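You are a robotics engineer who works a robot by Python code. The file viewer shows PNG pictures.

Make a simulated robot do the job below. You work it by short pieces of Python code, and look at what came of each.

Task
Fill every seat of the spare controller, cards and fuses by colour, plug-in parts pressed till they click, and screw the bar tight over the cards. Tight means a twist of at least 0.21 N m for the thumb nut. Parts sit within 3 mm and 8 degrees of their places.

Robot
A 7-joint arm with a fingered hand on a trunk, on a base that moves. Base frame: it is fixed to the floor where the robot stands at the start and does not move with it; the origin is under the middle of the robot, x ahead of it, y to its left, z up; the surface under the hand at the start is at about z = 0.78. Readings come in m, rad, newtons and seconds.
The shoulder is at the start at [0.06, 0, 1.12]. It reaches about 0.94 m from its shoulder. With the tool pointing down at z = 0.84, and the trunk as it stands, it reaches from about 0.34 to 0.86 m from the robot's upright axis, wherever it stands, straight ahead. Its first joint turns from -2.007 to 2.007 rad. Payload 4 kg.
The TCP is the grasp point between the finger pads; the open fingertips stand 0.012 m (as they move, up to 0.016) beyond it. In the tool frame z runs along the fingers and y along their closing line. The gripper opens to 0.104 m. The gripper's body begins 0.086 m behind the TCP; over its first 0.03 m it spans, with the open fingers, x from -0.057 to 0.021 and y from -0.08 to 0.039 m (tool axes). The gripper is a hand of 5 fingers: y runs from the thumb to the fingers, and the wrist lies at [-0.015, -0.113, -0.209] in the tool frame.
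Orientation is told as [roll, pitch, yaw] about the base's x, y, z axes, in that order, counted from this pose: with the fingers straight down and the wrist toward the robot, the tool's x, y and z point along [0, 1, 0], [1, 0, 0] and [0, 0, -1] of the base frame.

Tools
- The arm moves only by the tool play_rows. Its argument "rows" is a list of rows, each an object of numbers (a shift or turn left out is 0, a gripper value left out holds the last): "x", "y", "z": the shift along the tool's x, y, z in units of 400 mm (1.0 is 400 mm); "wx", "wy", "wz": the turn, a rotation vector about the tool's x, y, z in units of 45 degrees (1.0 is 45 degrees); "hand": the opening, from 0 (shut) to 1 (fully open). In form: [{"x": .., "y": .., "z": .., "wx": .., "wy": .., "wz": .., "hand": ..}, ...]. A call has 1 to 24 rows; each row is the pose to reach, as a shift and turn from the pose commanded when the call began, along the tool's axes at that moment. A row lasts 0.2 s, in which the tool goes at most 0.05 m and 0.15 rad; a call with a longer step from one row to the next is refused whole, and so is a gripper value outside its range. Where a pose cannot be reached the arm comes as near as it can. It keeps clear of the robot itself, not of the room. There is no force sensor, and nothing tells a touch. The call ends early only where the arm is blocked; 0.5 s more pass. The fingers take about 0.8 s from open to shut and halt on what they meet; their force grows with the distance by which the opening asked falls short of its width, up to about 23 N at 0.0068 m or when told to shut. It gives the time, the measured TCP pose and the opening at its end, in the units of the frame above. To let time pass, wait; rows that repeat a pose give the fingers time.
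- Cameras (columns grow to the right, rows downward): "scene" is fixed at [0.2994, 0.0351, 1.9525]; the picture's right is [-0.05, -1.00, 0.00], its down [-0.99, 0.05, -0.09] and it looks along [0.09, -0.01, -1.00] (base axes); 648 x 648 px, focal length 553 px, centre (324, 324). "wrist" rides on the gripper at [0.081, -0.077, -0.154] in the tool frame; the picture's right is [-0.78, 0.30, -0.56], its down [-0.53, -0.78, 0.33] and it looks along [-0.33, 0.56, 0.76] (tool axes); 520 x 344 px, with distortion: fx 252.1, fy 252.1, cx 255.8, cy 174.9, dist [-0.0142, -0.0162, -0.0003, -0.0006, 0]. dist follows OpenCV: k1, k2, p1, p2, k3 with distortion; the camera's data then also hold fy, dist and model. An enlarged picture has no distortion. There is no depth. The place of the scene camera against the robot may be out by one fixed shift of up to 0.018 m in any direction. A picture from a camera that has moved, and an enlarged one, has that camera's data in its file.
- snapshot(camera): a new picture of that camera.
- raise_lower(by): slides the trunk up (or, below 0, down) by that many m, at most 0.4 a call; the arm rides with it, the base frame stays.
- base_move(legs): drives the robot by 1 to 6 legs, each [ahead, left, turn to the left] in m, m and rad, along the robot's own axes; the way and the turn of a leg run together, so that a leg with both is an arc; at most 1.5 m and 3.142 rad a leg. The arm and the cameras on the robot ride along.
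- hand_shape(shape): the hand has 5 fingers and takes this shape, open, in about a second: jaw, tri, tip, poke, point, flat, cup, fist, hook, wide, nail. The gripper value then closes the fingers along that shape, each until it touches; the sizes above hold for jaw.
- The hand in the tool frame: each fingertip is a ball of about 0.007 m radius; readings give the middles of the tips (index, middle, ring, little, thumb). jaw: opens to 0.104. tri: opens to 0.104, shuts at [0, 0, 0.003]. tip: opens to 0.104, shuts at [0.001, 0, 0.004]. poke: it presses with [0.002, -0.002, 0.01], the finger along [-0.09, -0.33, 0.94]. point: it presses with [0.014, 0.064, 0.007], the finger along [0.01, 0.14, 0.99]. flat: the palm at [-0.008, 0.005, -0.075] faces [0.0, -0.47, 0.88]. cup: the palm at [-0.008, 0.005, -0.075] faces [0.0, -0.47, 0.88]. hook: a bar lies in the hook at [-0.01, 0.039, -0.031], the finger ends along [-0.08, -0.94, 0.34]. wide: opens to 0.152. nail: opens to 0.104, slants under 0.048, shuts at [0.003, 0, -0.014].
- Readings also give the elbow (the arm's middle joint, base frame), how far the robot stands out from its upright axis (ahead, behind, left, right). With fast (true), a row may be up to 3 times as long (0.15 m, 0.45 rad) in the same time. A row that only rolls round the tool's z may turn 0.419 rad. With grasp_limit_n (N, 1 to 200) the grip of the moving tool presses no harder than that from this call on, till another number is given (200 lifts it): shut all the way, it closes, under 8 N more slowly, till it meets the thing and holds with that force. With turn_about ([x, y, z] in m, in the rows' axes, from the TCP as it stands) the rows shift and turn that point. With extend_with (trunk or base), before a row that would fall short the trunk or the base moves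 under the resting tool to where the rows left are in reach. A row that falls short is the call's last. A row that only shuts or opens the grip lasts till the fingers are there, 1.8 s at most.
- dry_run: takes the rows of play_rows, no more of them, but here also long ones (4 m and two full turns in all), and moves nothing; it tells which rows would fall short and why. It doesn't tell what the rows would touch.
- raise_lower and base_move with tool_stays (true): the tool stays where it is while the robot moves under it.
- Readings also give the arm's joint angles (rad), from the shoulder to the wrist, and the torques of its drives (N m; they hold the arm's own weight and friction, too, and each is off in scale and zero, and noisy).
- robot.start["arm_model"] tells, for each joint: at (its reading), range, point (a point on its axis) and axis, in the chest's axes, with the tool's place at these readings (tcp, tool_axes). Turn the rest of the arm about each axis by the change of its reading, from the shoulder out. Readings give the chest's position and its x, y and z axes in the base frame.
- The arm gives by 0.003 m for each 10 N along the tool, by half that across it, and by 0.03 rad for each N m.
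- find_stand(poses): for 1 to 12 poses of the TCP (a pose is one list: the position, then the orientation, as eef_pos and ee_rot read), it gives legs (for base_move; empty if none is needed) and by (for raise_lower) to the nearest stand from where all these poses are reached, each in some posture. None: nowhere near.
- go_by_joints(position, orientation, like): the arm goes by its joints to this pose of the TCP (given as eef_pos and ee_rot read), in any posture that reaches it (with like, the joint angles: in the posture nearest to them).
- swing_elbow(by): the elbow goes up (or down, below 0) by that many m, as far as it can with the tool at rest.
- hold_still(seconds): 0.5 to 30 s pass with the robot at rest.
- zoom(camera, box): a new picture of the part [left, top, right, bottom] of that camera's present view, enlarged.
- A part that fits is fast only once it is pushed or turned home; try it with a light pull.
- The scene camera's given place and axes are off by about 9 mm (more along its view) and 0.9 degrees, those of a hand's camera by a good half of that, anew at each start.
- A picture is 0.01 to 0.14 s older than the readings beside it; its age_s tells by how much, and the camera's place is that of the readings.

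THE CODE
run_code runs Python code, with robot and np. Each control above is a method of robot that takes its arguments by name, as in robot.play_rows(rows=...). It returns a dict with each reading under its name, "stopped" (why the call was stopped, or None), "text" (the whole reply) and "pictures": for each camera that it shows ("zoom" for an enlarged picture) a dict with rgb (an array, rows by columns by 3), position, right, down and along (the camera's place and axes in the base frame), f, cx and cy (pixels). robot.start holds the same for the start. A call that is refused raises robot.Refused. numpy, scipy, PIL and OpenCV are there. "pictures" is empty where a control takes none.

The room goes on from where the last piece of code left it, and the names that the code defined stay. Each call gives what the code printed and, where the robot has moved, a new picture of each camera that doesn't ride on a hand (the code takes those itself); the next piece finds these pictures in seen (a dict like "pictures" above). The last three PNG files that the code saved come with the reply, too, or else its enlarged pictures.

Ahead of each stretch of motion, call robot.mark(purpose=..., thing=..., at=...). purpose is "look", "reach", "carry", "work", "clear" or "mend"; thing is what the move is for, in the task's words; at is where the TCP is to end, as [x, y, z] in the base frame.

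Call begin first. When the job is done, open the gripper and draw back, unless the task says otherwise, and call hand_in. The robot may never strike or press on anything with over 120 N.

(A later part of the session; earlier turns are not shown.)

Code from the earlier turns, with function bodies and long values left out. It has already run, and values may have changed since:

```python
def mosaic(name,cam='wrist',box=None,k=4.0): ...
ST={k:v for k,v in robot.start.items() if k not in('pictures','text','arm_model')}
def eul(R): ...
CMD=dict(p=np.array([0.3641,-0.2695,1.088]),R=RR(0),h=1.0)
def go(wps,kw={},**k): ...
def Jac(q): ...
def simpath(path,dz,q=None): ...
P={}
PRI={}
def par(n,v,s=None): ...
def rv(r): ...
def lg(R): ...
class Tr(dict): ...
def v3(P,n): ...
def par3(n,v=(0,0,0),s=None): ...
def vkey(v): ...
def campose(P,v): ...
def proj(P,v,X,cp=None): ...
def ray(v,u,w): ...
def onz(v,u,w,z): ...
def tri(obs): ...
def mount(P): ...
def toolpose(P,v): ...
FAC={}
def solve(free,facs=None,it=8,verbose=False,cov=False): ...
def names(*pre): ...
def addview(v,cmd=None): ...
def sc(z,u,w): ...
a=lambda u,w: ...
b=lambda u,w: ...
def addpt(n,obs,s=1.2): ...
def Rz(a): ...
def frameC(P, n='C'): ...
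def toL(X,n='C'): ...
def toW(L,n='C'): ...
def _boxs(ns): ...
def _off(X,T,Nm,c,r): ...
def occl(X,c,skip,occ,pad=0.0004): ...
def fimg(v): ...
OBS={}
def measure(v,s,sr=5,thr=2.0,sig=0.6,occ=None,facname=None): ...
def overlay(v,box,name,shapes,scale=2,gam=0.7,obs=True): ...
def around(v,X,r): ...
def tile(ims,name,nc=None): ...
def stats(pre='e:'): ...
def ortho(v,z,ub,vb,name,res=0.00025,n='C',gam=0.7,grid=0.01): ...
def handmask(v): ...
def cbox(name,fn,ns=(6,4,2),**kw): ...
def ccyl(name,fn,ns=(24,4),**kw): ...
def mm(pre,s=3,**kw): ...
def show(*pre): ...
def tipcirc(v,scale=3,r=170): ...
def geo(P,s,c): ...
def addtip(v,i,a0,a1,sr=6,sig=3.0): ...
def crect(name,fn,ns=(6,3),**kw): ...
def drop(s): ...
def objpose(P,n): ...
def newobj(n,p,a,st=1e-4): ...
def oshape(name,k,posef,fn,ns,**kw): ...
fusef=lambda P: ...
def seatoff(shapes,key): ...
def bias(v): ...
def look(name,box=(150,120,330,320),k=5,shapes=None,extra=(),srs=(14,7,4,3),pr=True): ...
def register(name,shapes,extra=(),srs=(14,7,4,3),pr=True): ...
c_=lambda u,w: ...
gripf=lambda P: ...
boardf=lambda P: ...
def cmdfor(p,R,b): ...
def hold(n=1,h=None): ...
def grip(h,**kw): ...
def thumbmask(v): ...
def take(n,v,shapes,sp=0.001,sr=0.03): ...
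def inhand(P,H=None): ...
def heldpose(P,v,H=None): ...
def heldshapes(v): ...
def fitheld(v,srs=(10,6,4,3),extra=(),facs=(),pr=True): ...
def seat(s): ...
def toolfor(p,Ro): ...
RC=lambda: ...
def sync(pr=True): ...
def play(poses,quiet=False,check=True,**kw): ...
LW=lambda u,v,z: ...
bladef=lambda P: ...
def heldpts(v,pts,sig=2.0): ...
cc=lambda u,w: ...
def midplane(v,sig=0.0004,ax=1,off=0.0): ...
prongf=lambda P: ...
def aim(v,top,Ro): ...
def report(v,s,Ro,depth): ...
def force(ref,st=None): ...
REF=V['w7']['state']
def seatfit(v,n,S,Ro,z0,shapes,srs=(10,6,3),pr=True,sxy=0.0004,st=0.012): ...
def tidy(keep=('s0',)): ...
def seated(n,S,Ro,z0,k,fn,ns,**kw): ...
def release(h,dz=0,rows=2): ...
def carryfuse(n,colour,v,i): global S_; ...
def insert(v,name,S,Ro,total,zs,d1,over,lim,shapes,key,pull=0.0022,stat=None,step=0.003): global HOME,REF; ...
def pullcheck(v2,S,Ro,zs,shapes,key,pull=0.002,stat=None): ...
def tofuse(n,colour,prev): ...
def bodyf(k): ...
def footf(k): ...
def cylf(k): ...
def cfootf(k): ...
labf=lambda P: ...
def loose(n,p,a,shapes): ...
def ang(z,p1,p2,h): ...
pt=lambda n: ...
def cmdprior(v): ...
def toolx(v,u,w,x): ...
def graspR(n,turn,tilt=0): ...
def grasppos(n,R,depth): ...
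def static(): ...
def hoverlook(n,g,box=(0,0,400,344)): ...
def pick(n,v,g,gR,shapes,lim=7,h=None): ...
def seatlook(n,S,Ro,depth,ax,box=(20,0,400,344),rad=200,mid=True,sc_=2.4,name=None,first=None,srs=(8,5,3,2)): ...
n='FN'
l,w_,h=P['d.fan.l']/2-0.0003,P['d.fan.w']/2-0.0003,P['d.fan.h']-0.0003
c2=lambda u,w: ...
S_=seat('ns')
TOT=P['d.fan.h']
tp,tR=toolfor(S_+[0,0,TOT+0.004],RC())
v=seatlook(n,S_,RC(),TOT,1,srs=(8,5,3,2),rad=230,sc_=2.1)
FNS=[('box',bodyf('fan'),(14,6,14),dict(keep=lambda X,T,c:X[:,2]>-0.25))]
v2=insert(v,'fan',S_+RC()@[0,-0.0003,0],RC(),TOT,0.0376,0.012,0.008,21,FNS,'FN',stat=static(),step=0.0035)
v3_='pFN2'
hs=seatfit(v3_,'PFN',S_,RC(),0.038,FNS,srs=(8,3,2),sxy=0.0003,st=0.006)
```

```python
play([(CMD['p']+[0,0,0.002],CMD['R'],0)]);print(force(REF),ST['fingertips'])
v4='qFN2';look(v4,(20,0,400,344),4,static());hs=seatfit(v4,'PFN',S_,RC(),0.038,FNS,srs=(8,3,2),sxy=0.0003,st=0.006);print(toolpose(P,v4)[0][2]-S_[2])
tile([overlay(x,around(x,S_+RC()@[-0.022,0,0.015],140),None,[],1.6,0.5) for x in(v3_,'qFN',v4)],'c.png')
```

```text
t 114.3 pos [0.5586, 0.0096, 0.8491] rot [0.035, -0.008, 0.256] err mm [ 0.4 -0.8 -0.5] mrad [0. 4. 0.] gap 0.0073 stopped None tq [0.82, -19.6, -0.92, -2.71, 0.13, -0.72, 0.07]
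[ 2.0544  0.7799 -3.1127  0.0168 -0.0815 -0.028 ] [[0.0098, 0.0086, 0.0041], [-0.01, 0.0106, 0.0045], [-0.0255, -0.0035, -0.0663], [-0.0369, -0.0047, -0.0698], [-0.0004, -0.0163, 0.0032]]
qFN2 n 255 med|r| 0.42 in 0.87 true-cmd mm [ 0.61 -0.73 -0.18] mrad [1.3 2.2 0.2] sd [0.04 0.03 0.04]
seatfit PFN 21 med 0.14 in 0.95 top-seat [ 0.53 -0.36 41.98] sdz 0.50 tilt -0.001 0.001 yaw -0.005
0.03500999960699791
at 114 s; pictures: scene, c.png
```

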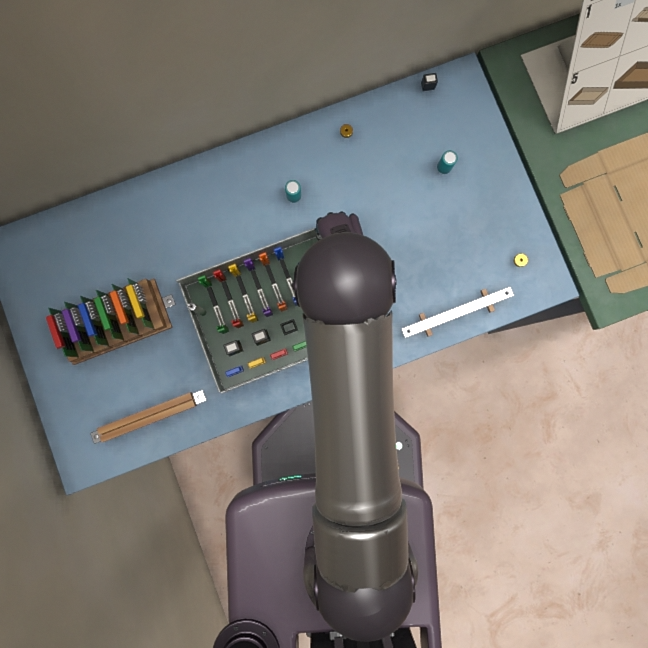

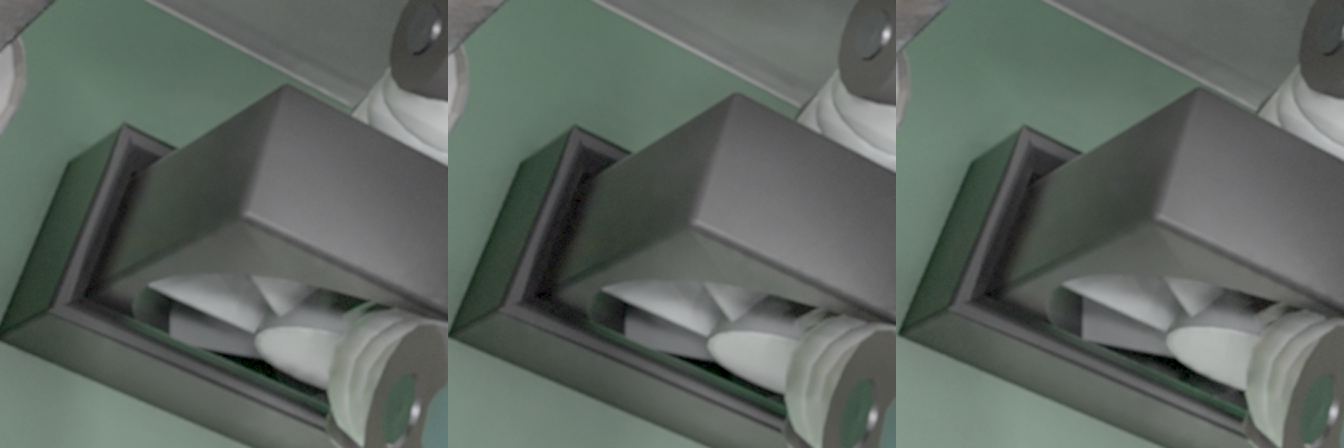

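```python
robot.mark(purpose='mend',thing='fan',at=(CMD['p']-[0,0,0.004]).tolist())
pc=CMD['p'].copy();R1=CMD['R'].copy();zh=pc[2]-0.0039   # commanded height at which the fan just touches bottom
at=lambda d:(np.r_[pc[:2],zh+d],R1,0)
play([at(0.012),at(0.020),at(0.0225)],grasp_limit_n=12);print(force(REF)[:3]);REF2=dict(ST)
play([at(0.018),at(0.012),at(0.007),at(0.003)]);print('3 mm above',force(REF)[:3])
play([at(0.001)],grasp_limit_n=23);print('1 mm above',force(REF)[:3])
play([at(-0.003),at(-0.007),at(-0.011),at(-0.0145),at(-0.0165)]);print('pressed',force(REF)[:3],ST['fingertips'])
v3_='pFN3';look(v3_,(20,0,400,344),4,static());hs=seatfit(v3_,'PFN',S_,RC(),0.038,FNS,srs=(8,3,2),sxy=0.0003,st=0.006);print(toolpose(P,v3_)[0][2]-S_[2])
tile([overlay(x,around(x,S_+RC()@[-0.022,0,0.015],140),None,[],1.6,0.5) for x in('pFN2',v3_)],'c.png')
```

```text
t 115.4 pos [0.5586, 0.0102, 0.8655] rot [0.035, -0.008, 0.256] err mm [ 0.4 -0.2 -2.7] mrad [0. 4. 0.] gap 0.0073 stopped None tq [0.28, -19.54, -0.72, -2.78, 0.14, -0.73, 0.12]
[ 1.8593  0.2336 -2.6208]
t 116.6 pos [0.5579, 0.0103, 0.8477] rot [0.035, -0.008, 0.256] err mm [-0.3 -0.1 -1. ] mrad [0. 4. 0.] gap 0.0073 stopped None tq [-0.5, -18.84, -1.12, -2.56, 0.28, -0.88, 0.03]
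3 mm above [ 0.79    0.0711 -1.0489]
t 117.4 pos [0.5578, 0.0109, 0.8462] rot [0.035, -0.008, 0.256] err mm [-0.4  0.5 -0.5] mrad [0. 4. 0.] gap 0.0055 stopped None tq [-0.38, -19.15, -0.77, -2.58, 0.34, -0.93, 0.01]
1 mm above [ 0.648  -0.1087 -1.2609]
t 118.6 pos [0.5596, 0.0101, 0.8431] rot [0.037, -0.019, 0.257] err mm [ 1.4 -0.3 13.9] mrad [ 5. -6.  1.] gap 0.0065 stopped None tq [-0.11, -5.74, -1.22, -0.11, 0.05, 1.72, -0.31]
pressed [-4.6226  0.5042 29.2432] [[0.0107, 0.0065, 0.0043], [-0.0111, 0.0091, 0.0032], [-0.0255, -0.0036, -0.0649], [-0.0369, -0.0047, -0.0698], [-0.001, -0.0175, 0.0036]]
pFN3 n 254 med|r| 0.46 in 0.84 true-cmd mm [ 1.88  1.1  13.74] mrad [ 4.1 -4.7  0.8] sd [0.04 0.03 0.04]
seatfit PFN 21 med 0.13 in 0.95 top-seat [-0.49  0.34 37.81] sdz 0.49 tilt 0.005 -0.002 yaw -0.0
0.02853782334798416
at 119 s; pictures: scene, c.png
```

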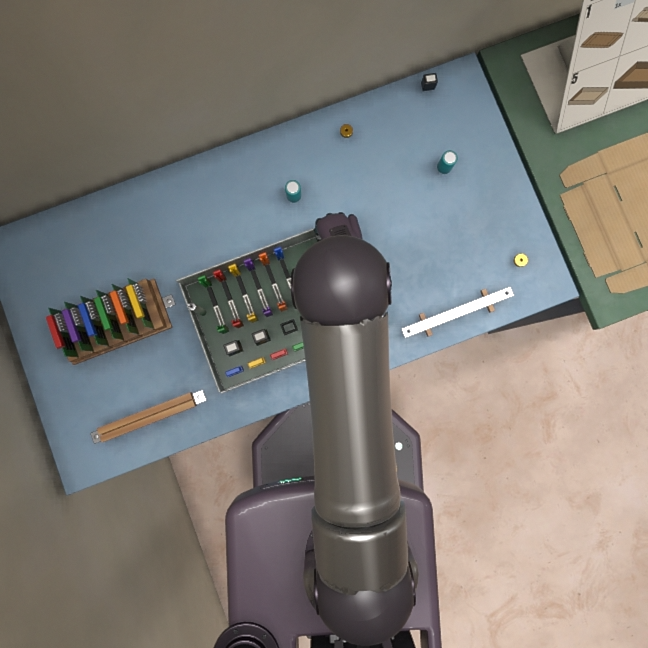

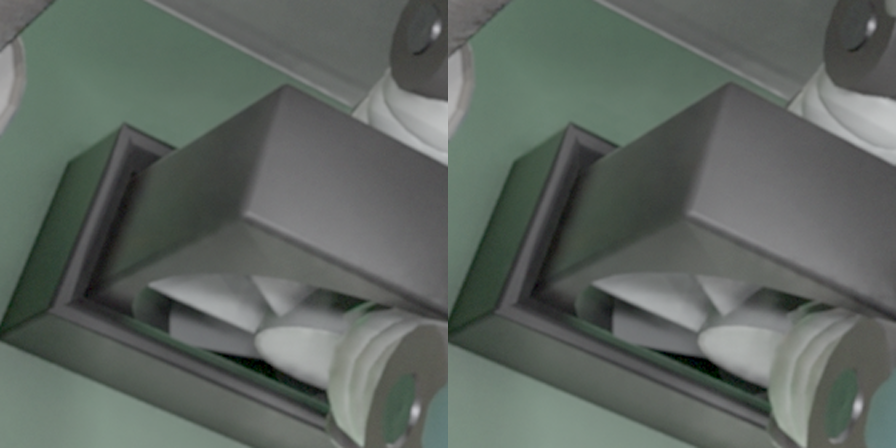

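```python
robot.mark(purpose='work',thing='fan',at=[pc[0],pc[1],zh+0.003])
play([at(-0.008),at(-0.001),at(0.003)]);print(force(REF)[:3],ST['fingertips'])
v4='qFN3';look(v4,(20,0,400,344),4,static());hs=seatfit(v4,'PFN',S_,RC(),0.038,FNS,srs=(8,3,2),sxy=0.0003,st=0.006);print(toolpose(P,v4)[0][2]-S_[2])
tile([overlay(x,around(x,S_+RC()@[-0.022,0,0.015],140),None,[],1.6,0.5) for x in(v3_,v4)],'c.png')
```

```text
t 119.8 pos [0.5588, 0.0104, 0.8477] rot [0.035, -0.012, 0.26] err mm [ 0.6  0.  -1. ] mrad [1. 0. 4.] gap 0.0054 stopped None tq [1.37, -18.85, -1.77, -1.85, 0.3, -0.51, 0.05]
[ 2.7897  2.0618 -2.8182] [[0.0057, 0.008, 0.0034], [-0.0123, 0.01, 0.0044], [-0.0255, -0.0036, -0.0649], [-0.0369, -0.0047, -0.0698], [-0.0017, -0.0154, 0.0038]]
qFN3 n 254 med|r| 0.44 in 0.87 true-cmd mm [ 0.73  0.52 -1.09] mrad [3.6 0.6 2.2] sd [0.04 0.03 0.04]
seatfit PFN 20 med 0.24 in 1.00 top-seat [ 0.65 -0.46 41.26] sdz 0.49 tilt 0.006 -0.0 yaw -0.024
0.03320624575155007
at 120 s; pictures: scene, c.png
```

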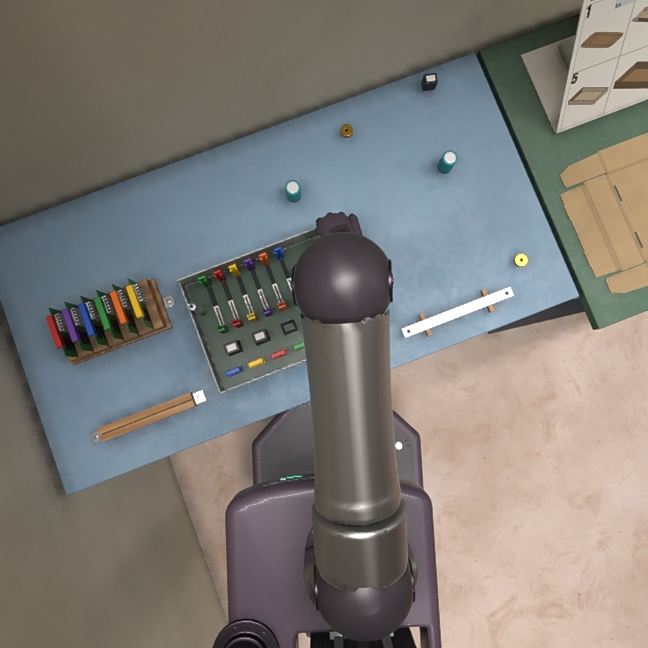

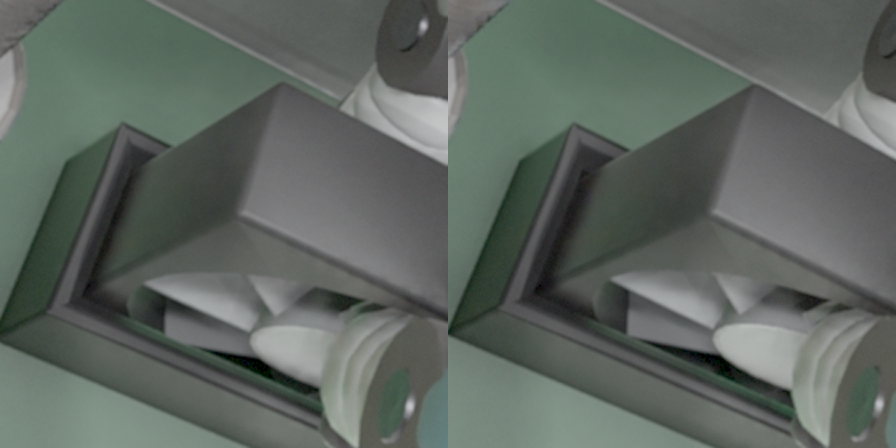

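```python
robot.mark(purpose='carry',thing='fan',at=[pc[0],pc[1],zh-0.0015])
play([at(-0.0015)],grasp_limit_n=10);print(force(REF)[:3])
seated('XFN',S_,RC(),0.038,'box',bodyf('fan'),(4,2,2))
n='C1';P['C1.a']=0.25;gR=graspR(n,0);g=grasppos(n,gR,0.012)+gR@[0,0.0008,0]
robot.mark(purpose='clear',thing='fan',at=(CMD['p']+[0,0,0.03]).tolist())
play(release(0.27,0,1))
robot.mark(purpose='reach',thing='capacitor',at=g.tolist())
go([(CMD['p']+[0,0,0.022],None,0.27,0.03),(LW(145,75,0.892),None,0.33),(g+[0,0,0.056],gR,0.45),(g+[0,0,0.027],gR,0.45,0.02)],rad=0.025)
v=hoverlook(n,g);print(ST['joint angles'])
```

```text
t 120.6 pos [0.5591, 0.009, 0.8449] rot [0.034, -0.012, 0.257] err mm [ 0.9 -1.4  0.7] mrad [ 0. -0.  1.] gap 0.0062 stopped None tq [0.01, -18.08, -1.15, -2.09, 0.12, -0.35, 0.04]
[1.9607 0.6051 0.1297]
t 122.2 pos [0.5556, 0.0097, 0.8435] rot [0.034, -0.01, 0.255] err mm [-2.6 -0.7 -0.7] mrad [-0.  2. -1.] gap 0.0275 stopped None tq [-1.0, -20.1, -0.38, -4.53, 0.48, -1.67, 0.08]
t 124.1 pos [0.6834, 0.0775, 0.8587] rot [0.002, -0.001, 0.248] err mm [ 0.5  0.5 -0.4] mrad [ 2. -0. -2.] gap 0.0465 stopped None tq [-0.23, -21.97, 0.24, -4.93, 0.19, -0.78, 0.04]
aC1 n 65 med|r| 0.32 in 0.86 true-cmd mm [ 1.43  0.24 -1.63] mrad [ 0.9  1.6 -4.2] sd [0.36 0.38 0.19]
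tool-grasp [ 1.43  0.24 25.37]
[-0.045, 1.297, 0.03, 1.307, -0.757, -0.138, 0.583]
at 124 s; pictures: scene, a.png
```

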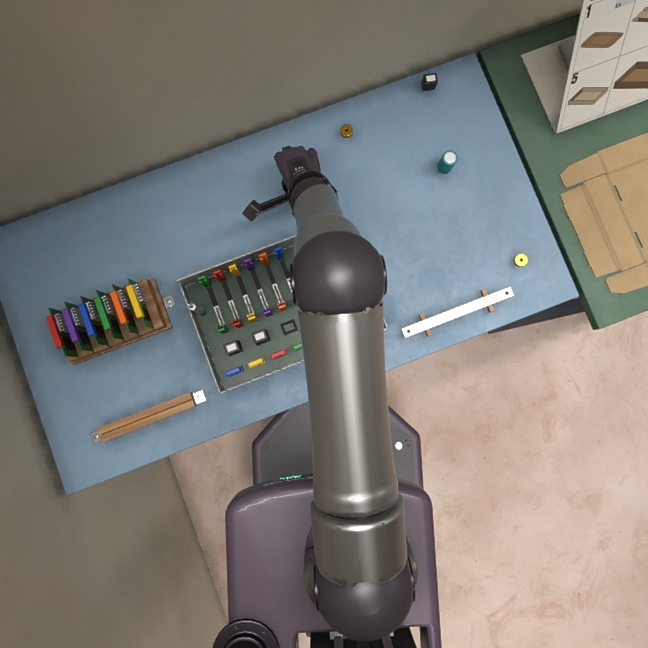

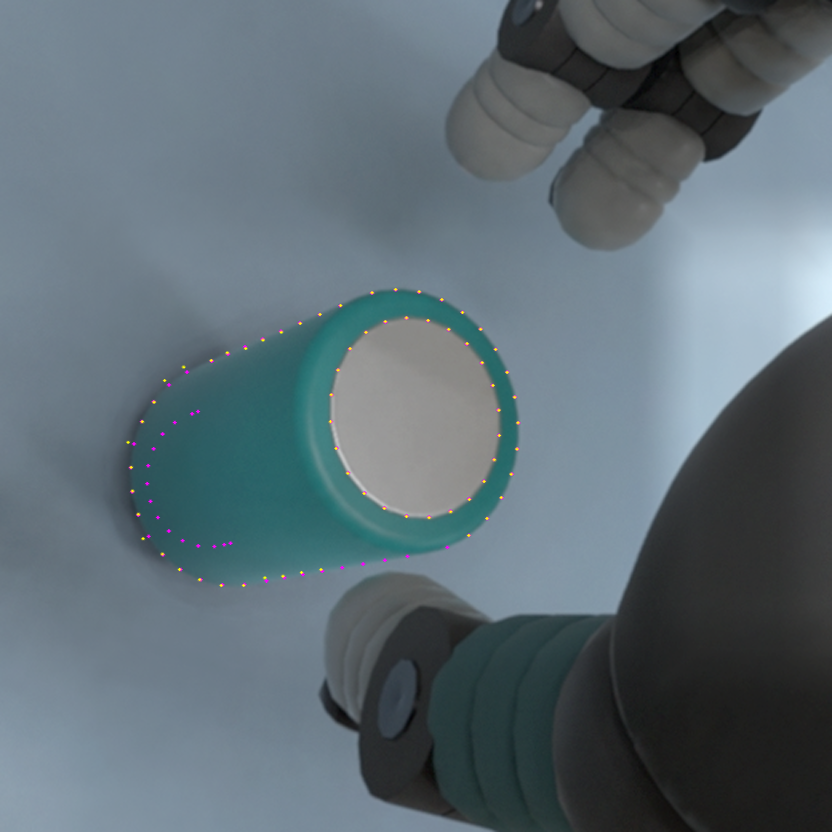

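```python
mosaic('s1','scene',[175,215,392,395],6);addview('s1')
def multifit(n,S,Ro,z0,shapes,views,own,srs=(6,4,3)):
    a_=np.arctan2(Ro[1,1],Ro[0,1]);newobj(n,S+[0,0,z0],a_,0.004);PRI[n+'.p0']=(S[0],0.001);PRI[n+'.p1']=(S[1],0.001)
    hs=[]
    for i,(k,fn,ns,kw) in enumerate(shapes):
        s='%sM%d'%(n,i);oshape(s,k,lambda P:objpose(P,n),fn,ns,**dict(kw,skip=own));hs.append(s)
    for sr in srs:
        cnt={v:sum(measure(v,s,sr) for s in hs) for v in views};fk=[k for k in['e:%s:%s'%(v,s) for s in hs for v in views] if k in FAC]
        sd=solve(names(n+'.'),fk,it=5,cov=True)
    r=np.concatenate([FAC[k][0](P)*OBS[k][3] for k in fk])
    for k in fk: FAC.pop(k)
    print(n,{k:c for k,c in cnt.items() if c},'med %.2f in %.2f'%(np.median(np.abs(r)),np.mean(np.abs(r)<1)),'top-seat',((toL(v3(P,n+'.p'))-toL(S))*1000).round(2),'sdz %.2f'%(sd[n+'.p2']*1000),'tilt',round(P[n+'.rx'],3),round(P[n+'.ry'],3),'yaw',round(P[n+'.a']-a_,3))
    return hs
VW=['s1','hR2','pR2','hR1','pR1','hPL','pPL','pPL2']
FM=[('box',fusef,(10,5,6),dict(outer=0.45,keep=lambda X,T,c:X[:,2]>-0.99))]
HS=[]
for i,c in enumerate('byrg'): HS+=multifit('M'+c,seat('fs%d'%i),RC(),0.0212,FM,VW+{'b':['hFg','pFg','hFy','pFy','pFy2'],'r':['hFg','pFg'],'y':[],'g':[]}[c],['X'+c,'fs%d'%i])
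HS+=multifit('MPL',seat('ws'),RC(),0.034,[('box',bodyf('plug'),(14,5,8),dict(keep=lambda X,T,c:X[:,2]>-0.99))],['s1','pPL2','qPL','hFN','pFN2','qFN2','hR1','aFN','aPL'][:7],['XPL','ws'])
overlay('hR1',[800,300,1520,1376],'a.png',HS,1.1,obs=False);overlay('hPL',[0,500,900,1376],'b.png',HS,1.1,obs=False)
```

```text
Mb {'s1': 15, 'hR1': 10, 'hFg': 13, 'pFg': 15, 'hFy': 26, 'pFy': 25, 'pFy2': 26} med 0.43 in 0.83 top-seat [-0.44 -0.32 22.02] sdz 0.07 tilt -0.005 0.002 yaw -0.002
My {'s1': 15, 'hR1': 6, 'pR1': 6} med 0.34 in 0.81 top-seat [ 0.35 -0.15 25.61] sdz 1.18 tilt 0.001 0.001 yaw -0.018
Mr {'s1': 11, 'hR1': 2, 'hFg': 27, 'pFg': 27} med 0.36 in 0.81 top-seat [-0.43  0.08 21.58] sdz 0.14 tilt -0.001 0.005 yaw -0.003
Mg {'s1': 13} med 0.04 in 1.00 top-seat [-2.37  0.12 28.47] sdz 8.22 tilt 0.0 0.0 yaw 0.003
MPL {'pPL2': 9, 'qPL': 8, 'hFN': 12, 'hR1': 2} med 0.31 in 0.94 top-seat [ 0.3   0.11 34.44] sdz 0.24 tilt -0.003 0.005 yaw -0.003
at 124 s; pictures: a.png, b.png
```

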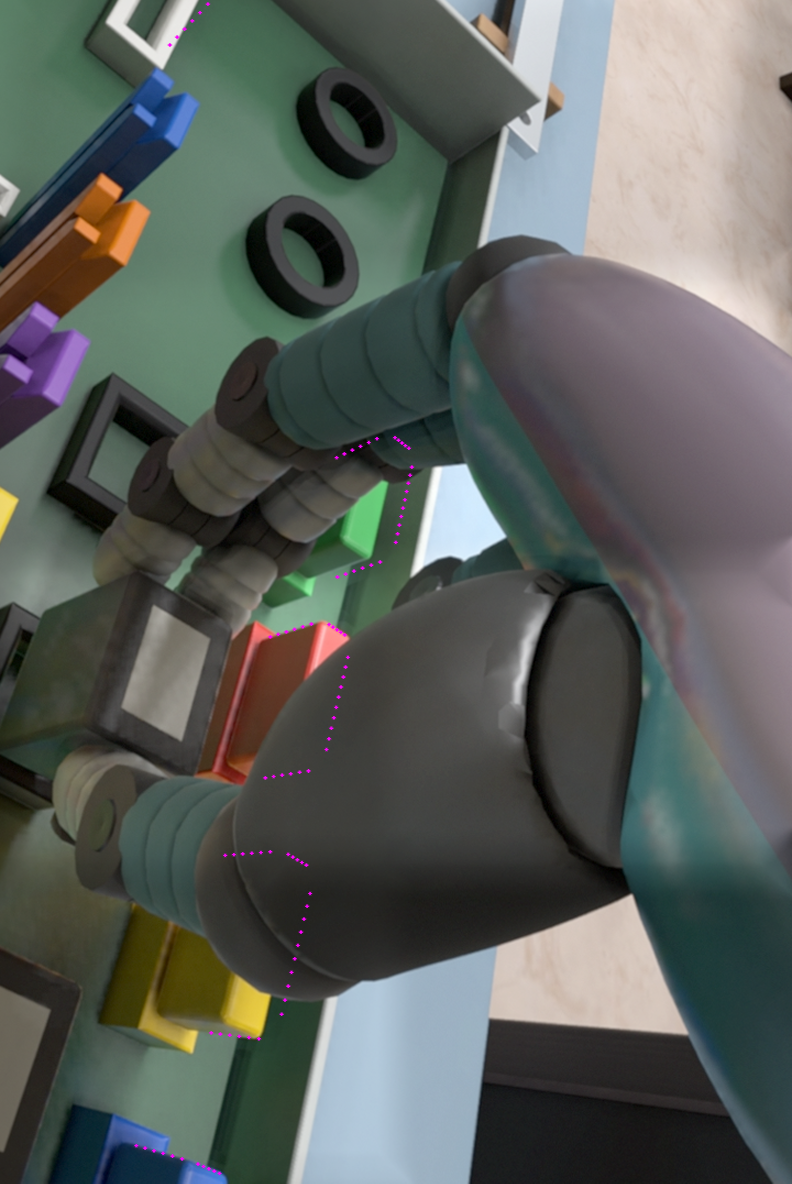

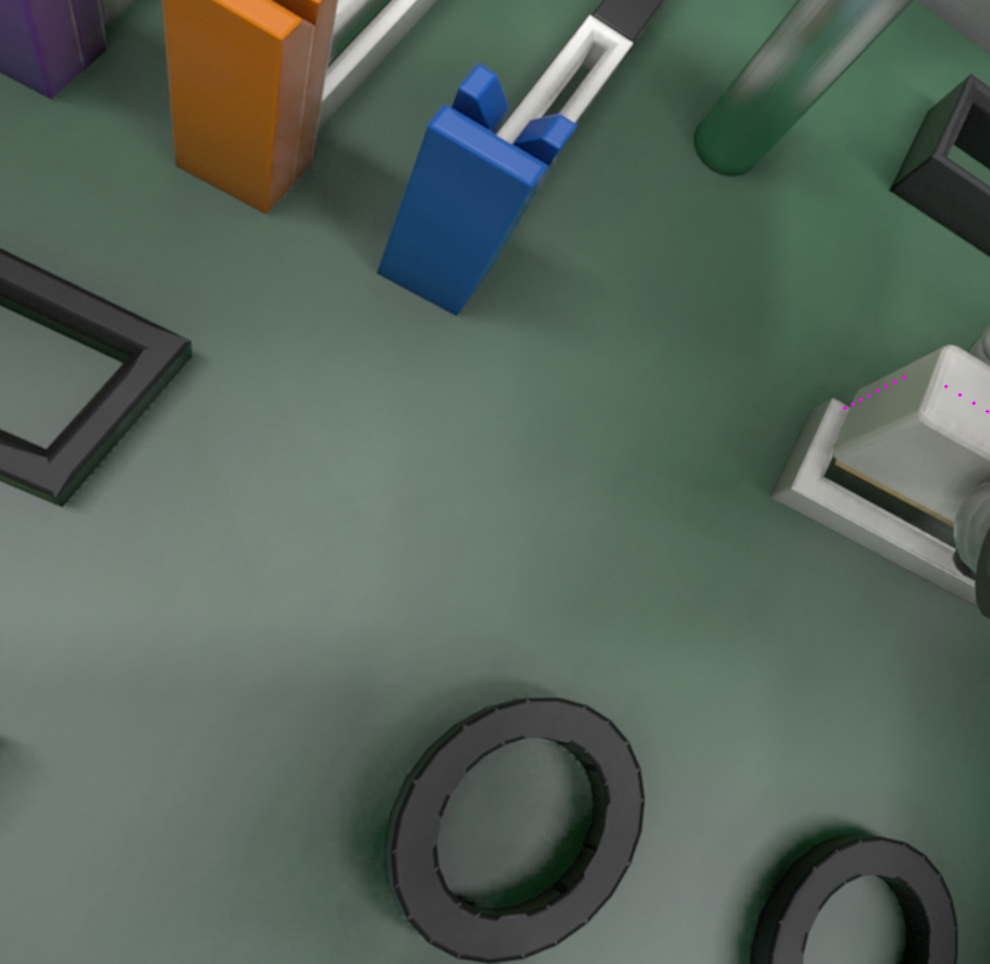

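```python
CAPH=[('cyl',cylf('cap'),(40,10),{}),('circ',lambda P:([0,0,0.0002],(P['d.cap.tD'],)),30,{})]
r=pick(n,v,g,gR,CAPH,8)
S_=seat('cs0');TOT=P['d.cap.h']+P['d.cap.fh'];RO=Rz(0.25-np.pi/2)
tp,tR=toolfor(S_+[0,0,TOT+0.004],RO);print(tp,eul(tR))
robot.mark(purpose='carry',thing='capacitor',at=(tp-[0,0,0.012]).tolist())
go([(CMD['p']+[0,0,0.025],None,0,0.025),(LW(130,190,0.922),None,0),(LW(140,20,0.922),None,0),(np.r_[tp[:2],0.905],tR,0),(tp+[0,0,0.012],tR,0),(tp,tR,0,0.012)],rad=0.025)
v=seatlook(n,S_,RO,TOT,1,first=[1],mid=False,rad=220,sc_=2.2)
```

```text
t 125.1 pos [0.6818, 0.0755, 0.8325] rot [0.002, 0.0, 0.255] err mm [ 0.3 -1.3 -1.2] mrad [3. 2. 1.] gap 0.0465 stopped None tq [-0.62, -22.22, 0.0, -4.93, 0.21, -0.8, 0.03]
t 126.5 pos [0.6815, 0.0756, 0.8323] rot [0.002, 0.0, 0.255] err mm [ 0.  -1.2 -1.4] mrad [3. 2. 1.] gap 0.0264 stopped None tq [-0.17, -22.06, 0.26, -4.7, 0.14, -0.79, 0.08]
tips [0.0078, 0.02, 0.0044] [-0.0083, 0.0198, 0.0035] [0.0004, -0.0216, 0.0029]
[0.4049 0.0047 0.8586] [ 0.   -0.    0.25]
t 129.5 pos [0.4048, 0.005, 0.8575] rot [0.0, 0.002, 0.246] err mm [-0.1  0.3 -1.1] mrad [-0.  2. -4.] gap 0.0236 stopped None tq [-0.53, -16.4, -1.07, 1.28, 0.24, -0.83, 0.07]
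hC1 n 347 med|r| 0.32 in 0.85 true-cmd mm [ 0.16 -0.26 -1.68] mrad [ 0.8  1.  -3.2] sd [0.06 0.06 0.09]
held n 77 med|r| 0.22 in 0.97 p [ 0.95 -0.9  -8.21] r [14. -2. -0.] sd [0.08 0.08 0.14] [ 1.  1. 50.]
top-seat [-0.95  0.07 62.3 ] rot(u,v,z) mrad [-15.   0.  -3.] foot [-0.97 -0.82  2.53]
[[0.008, 0.0188, 0.004], [-0.0079, 0.0186, 0.0044], [-0.0257, -0.0045, -0.0656], [-0.0375, -0.0066, -0.071], [0.0007, -0.0212, 0.0027]]
at 129 s; pictures: scene, b.png
```

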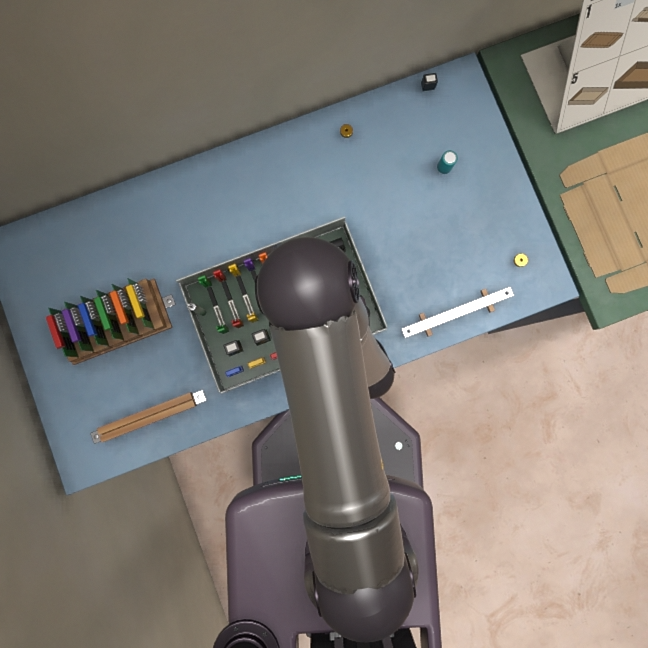

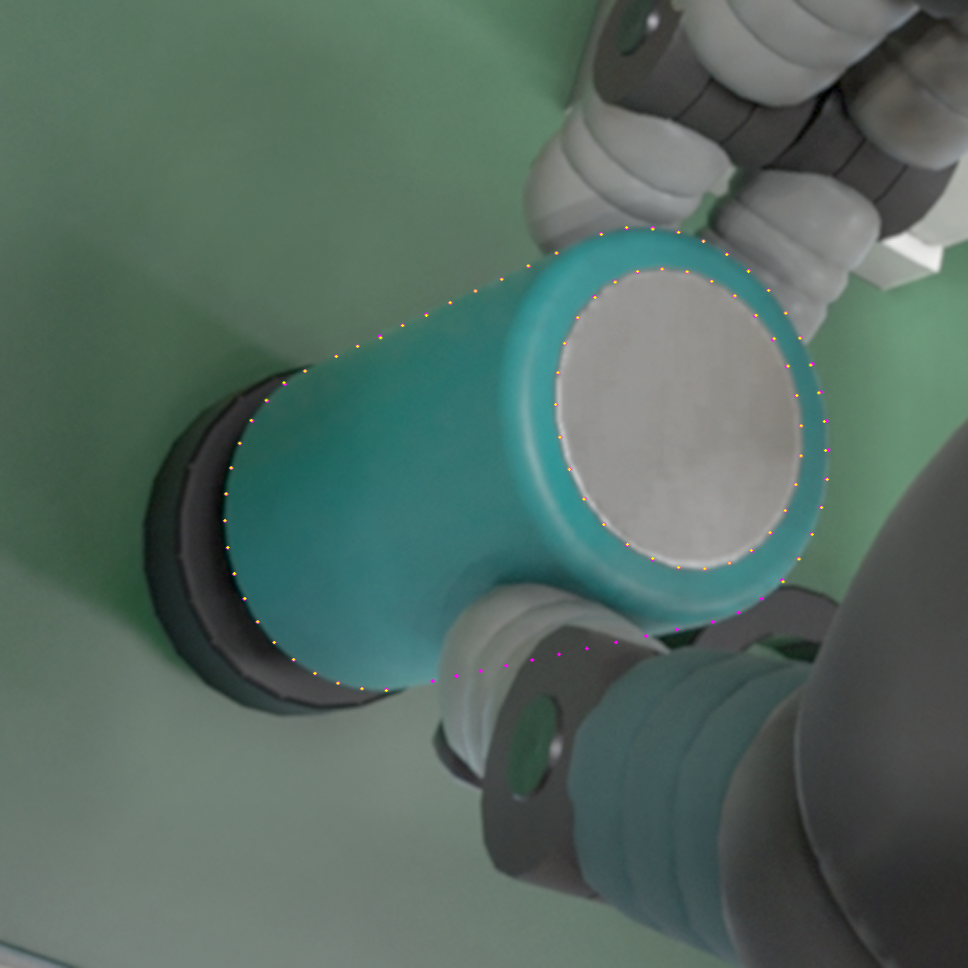

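```python
v2=insert(v,'capacitor',S_+RC()@[0,-0.0003,0],RO,TOT,0.0515,0.003,0.009,20,CAPH,'C1',stat=static())
if v2 and abs(P['PC1.p2']-S_[2]-0.0517)<0.001:
    print(pullcheck(v2,S_,RO,0.0515,CAPH,'C1',0.003,stat=static()));print(toolpose(P,v2)[0][2],toolpose(P,'qC1')[0][2])
```

```text
t 130.2 pos [0.4052, 0.0031, 0.8533] rot [0.0, -0.013, 0.255] err mm [ 0.2 -0.6  0.2] mrad [-1.  2.  2.] gap 0.0242 stopped None tq [-0.55, -14.65, -1.28, 0.44, 0.16, -0.43, 0.07]
F [-1.4  0.   5.8]
t 131.4 pos [0.4056, 0.0044, 0.8454] rot [0.0, -0.015, 0.255] err mm [0.6 0.7 6.6] mrad [-1. -0.  2.] gap 0.0252 stopped None tq [0.59, -10.35, -0.93, -0.7, 0.29, 0.71, -0.07]
F [-3.8  0.8 19.9] [[0.0088, 0.0173, 0.0026], [-0.0091, 0.0184, 0.0027]]
pC1 n 275 med|r| 0.28 in 0.87 true-cmd mm [-0.21  0.53  7.28] mrad [ 0.8 -1.  -0.2] sd [0.08 0.06 0.1 ]
seatfit PC1 77 med 0.34 in 0.87 top-seat [-0.8  -0.39 53.76] sdz 0.14 tilt 0.001 0.0 yaw 0.0
at 131 s; pictures: scene, b.png
```

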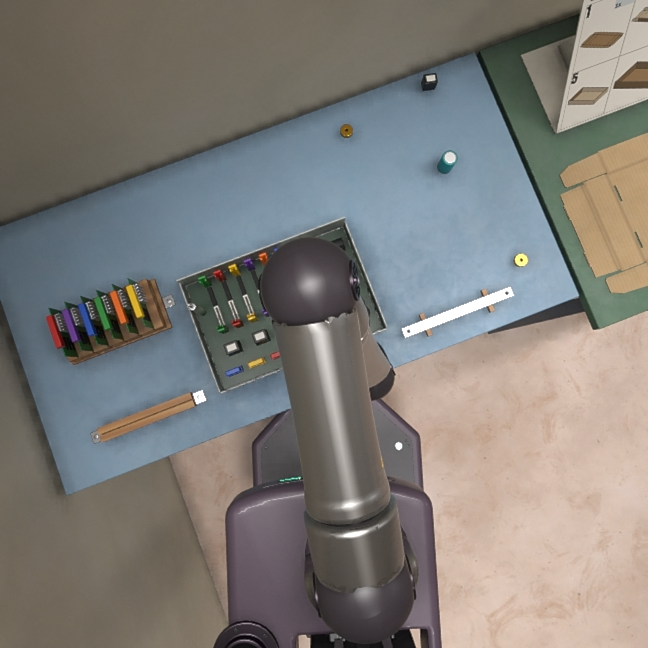

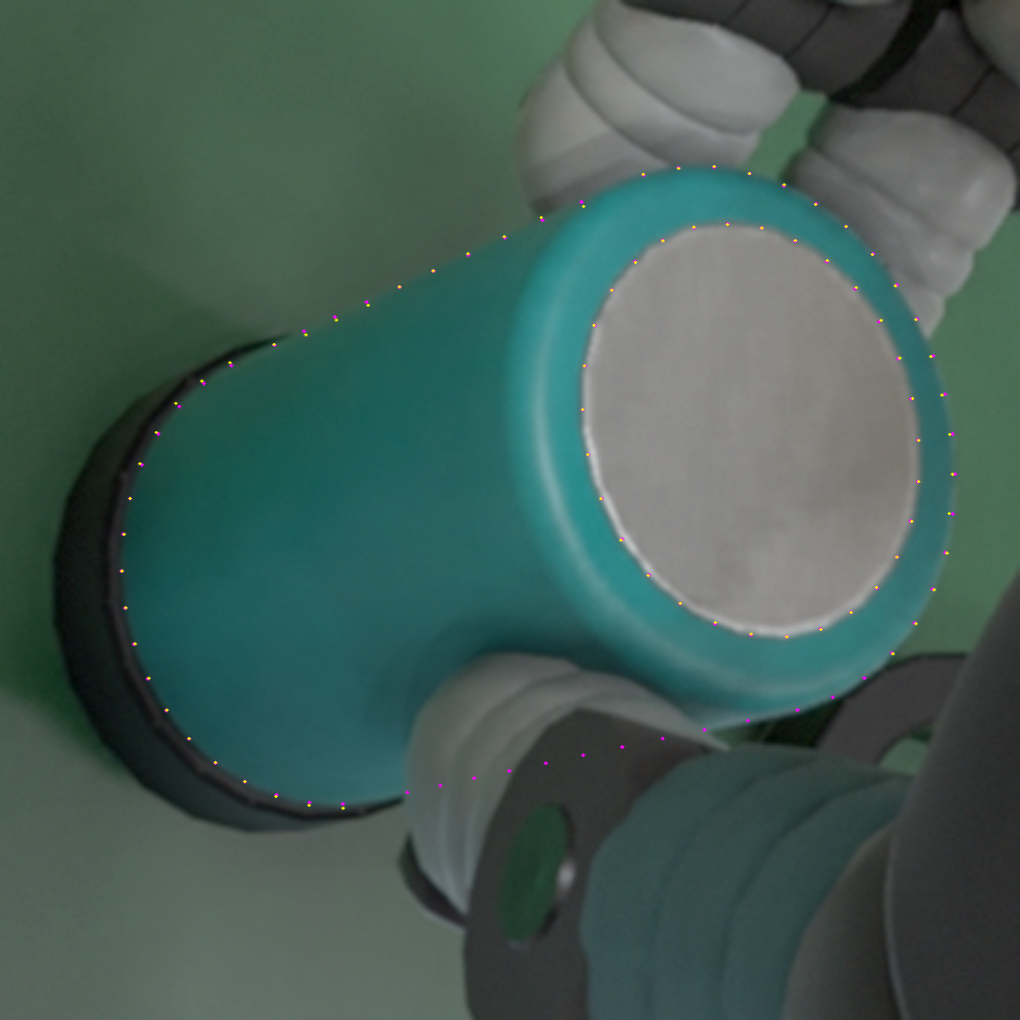

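```python
play([(CMD['p']-[0,0,0.003],CMD['R'],0)],grasp_limit_n=22);print(force(REF))
v3_='pC1b';look(v3_,(40,20,330,320),4,static());hs=seatfit(v3_,'PC1',S_,RO,0.053,CAPH)
print(pullcheck(v3_,S_,RO,0.053,CAPH,'C1',0.003,stat=static()));print([toolpose(P,x)[0][2] for x in(v2,v3_,'qC1')])
tile([overlay(x,around(x,S_+[0,0,0.02],140),None,[],1.6,0.5) for x in(v2,v3_,'qC1')],'c.png')
```

```text
t 131.8 pos [0.4054, 0.0044, 0.8449] rot [0.002, -0.018, 0.256] err mm [0.4 0.7 9.1] mrad [ 2. -3.  3.] gap 0.0253 stopped None tq [0.29, -8.09, -0.56, -0.25, 0.25, 1.43, -0.21]
[-3.4326  0.7203 25.5382 -0.0521  0.1065 -0.0394]
pC1b n 273 med|r| 0.29 in 0.88 true-cmd mm [-0.29  0.51  9.78] mrad [ 1.4 -2.7 -0.4] sd [0.08 0.06 0.1 ]
seatfit PC1 77 med 0.33 in 0.87 top-seat [-0.83 -0.74 53.78] sdz 0.14 tilt 0.0 -0.0 yaw -0.0
t 132.6 pos [0.4043, 0.0019, 0.8466] rot [0.0, -0.01, 0.255] err mm [-0.7 -1.8 -3.3] mrad [-2.  5.  2.] gap 0.0227 stopped None tq [0.14, -18.01, -1.88, 1.17, 0.44, -1.83, 0.08]
pull F [-0.1  0.9 -7.6]
qC1 n 152 med|r| 0.26 in 0.90 true-cmd mm [-0.42  0.07 -2.25] mrad [-0.1  4.9  1. ] sd [0.13 0.15 0.15]
seatfit PC1 77 med 0.31 in 0.88 top-seat [-0.73 -0.64 53.77] sdz 0.14 tilt 0.002 0.002 yaw 0.0
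(np.float64(0.053768165464992745), array([-0.1178,  0.869 , -7.5798, -0.0485,  0.105 , -0.0446]))
[np.float64(0.8460640187882141), np.float64(0.845565182024816), np.float64(0.847613361904632)]
at 133 s; pictures: scene, c.png
```

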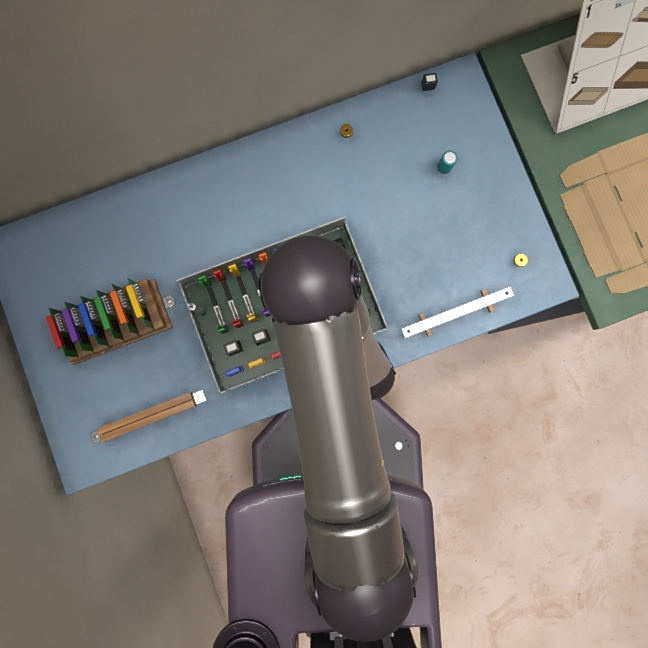

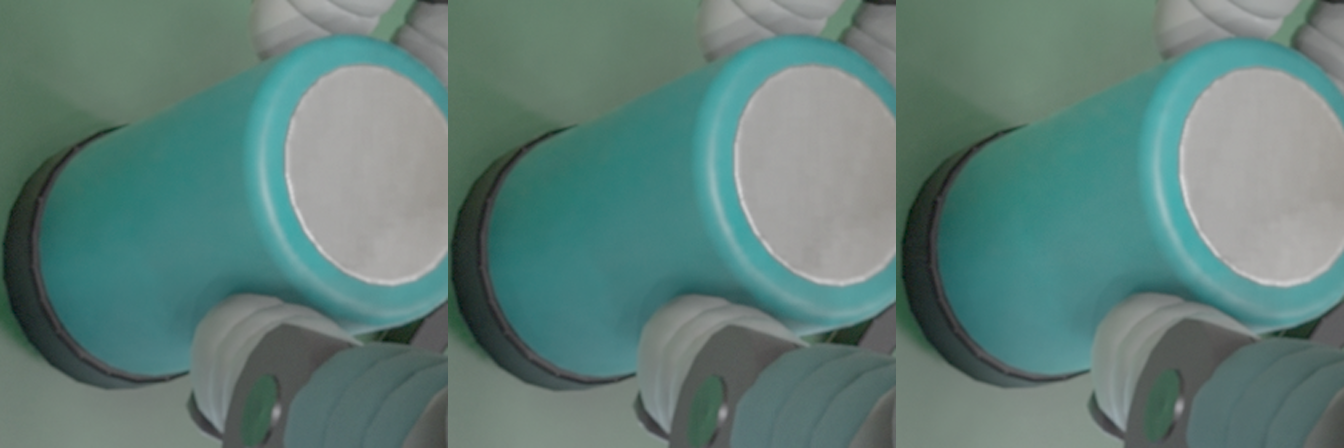

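```python
seated('XC1',S_,RO,0.053,'cyl',cylf('cap'),(8,2))
n='C2';P['C2.a']=-0.15;PRI['C2.a']=(-0.15,0.01);gR=graspR(n,0);g=grasppos(n,gR,0.012)+gR@[0,0.0008,0]
robot.mark(purpose='clear',thing='capacitor',at=(CMD['p']+[0,0,0.03]).tolist())
play(release(0.4,-0.0018,2))
robot.mark(purpose='reach',thing='capacitor',at=g.tolist())
go([(CMD['p']+[0,0,0.022],None,0.4,0.03),(LW(125,-75,0.892),None,0.42),(g+[0,0,0.056],gR,0.45),(g+[0,0,0.027],gR,0.45,0.02)],rad=0.03)
v=hoverlook(n,g);print(ST['joint angles'])
```

```text
t 133.5 pos [0.4066, 0.0046, 0.8477] rot [0.003, -0.014, 0.254] err mm [ 1.6  0.9 -0.4] mrad [2. 1. 1.] gap 0.0409 stopped None tq [0.09, -15.63, -1.35, 1.38, 0.19, -0.81, 0.05]
t 137.0 pos [0.7327, -0.2486, 0.8591] rot [0.002, -0.001, -0.154] err mm [ 2.1 -1.3 -0. ] mrad [ 2. -1. -4.] gap 0.0463 stopped None tq [-0.72, -24.62, -2.13, -6.21, 0.31, 0.39, 0.13]
aC2 n 137 med|r| 0.33 in 0.89 true-cmd mm [ 1.89 -2.45 -0.44] mrad [ 4.1 -2.7 -2.3] sd [0.09 0.19 0.12]
tool-grasp [ 1.89 -2.45 26.56]
[0.267, 1.518, -0.37, 0.819, -1.845, -0.389, 1.997]
at 137 s; pictures: scene, a.png
```

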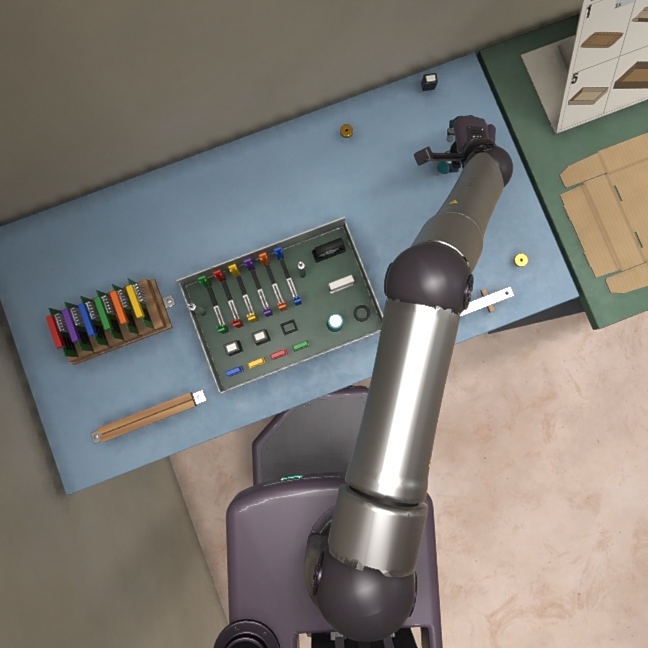

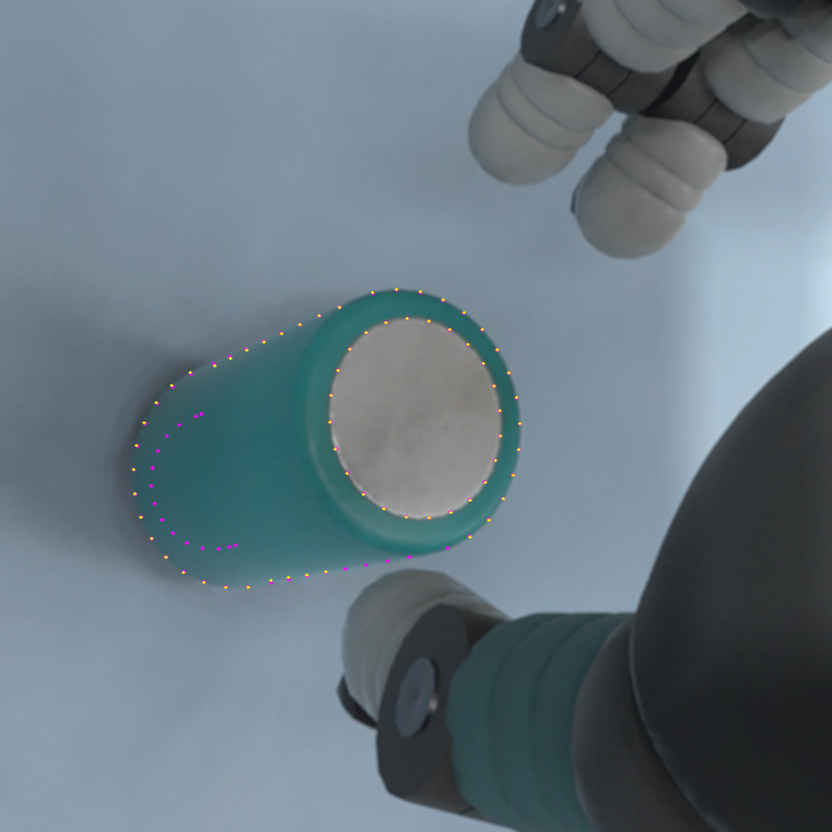

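```python
mosaic('s2','scene',[175,215,392,395],6);addview('s2')
r=pick(n,v,g,gR,CAPH,8)
S_=seat('cs1')
tp,tR=toolfor(S_+[0,0,TOT+0.005],RO);print(tp,eul(tR))
robot.mark(purpose='carry',thing='capacitor',at=(tp-[0,0,0.012]).tolist())
go([(CMD['p']+[0,0,0.02],None,0,0.025),(CMD['p']+[-0.03,0.02,0.07],None,0),(np.r_[tp[:2],0.908],tR,0),(tp+[0,0,0.012],tR,0),(tp,tR,0,0.012)],rad=0.022)
v=seatlook(n,S_,RO,TOT,1,first=[1],mid=False,rad=220,sc_=2.2)
```

```text
t 138.1 pos [0.7289, -0.2453, 0.8336] rot [-0.006, 0.002, -0.143] err mm [ 0.2 -0.5  1. ] mrad [-2.  0.  5.] gap 0.0463 stopped None tq [0.32, -24.06, -1.41, -6.33, 0.41, 0.35, 0.01]
t 139.5 pos [0.729, -0.2452, 0.8336] rot [-0.006, 0.002, -0.145] err mm [ 0.3 -0.4  1. ] mrad [-2.  0.  3.] gap 0.026 stopped None tq [-0.07, -24.06, -1.89, -6.24, 0.31, 0.34, 0.03]
tips [0.0083, 0.0197, 0.0041] [-0.0087, 0.0197, 0.004] [0.0001, -0.0215, 0.0024]
[ 0.4238 -0.0523  0.8596] [-0.    0.    0.25]
t 143.4 pos [0.4252, -0.0524, 0.8603] rot [0.001, 0.004, 0.245] err mm [ 1.4 -0.1  0.7] mrad [-0.  4. -5.] gap 0.0235 stopped None tq [0.37, -16.8, -1.61, 0.33, 0.11, -0.81, 0.14]
hC2 n 315 med|r| 0.28 in 0.87 true-cmd mm [ 1.35 -0.15  0.95] mrad [ 0.1  4.5 -6.1] sd [0.06 0.06 0.08]
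held n 77 med|r| 0.23 in 0.97 p [ 0.25 -1.55 -9.2 ] r [-24.  -9. -50.] sd [0.2  0.18 0.35] [ 1.  2. 22.]
top-seat [-0.04  0.57 66.92] rot(u,v,z) mrad [19. -9. 44.] foot [0.47 1.74 7.16]
[[0.0081, 0.0179, 0.0044], [-0.0087, 0.0197, 0.004], [-0.0251, -0.005, -0.0648], [-0.0367, -0.0049, -0.0719], [0.0001, -0.0212, 0.004]]
at 143 s; pictures: scene, b.png
```

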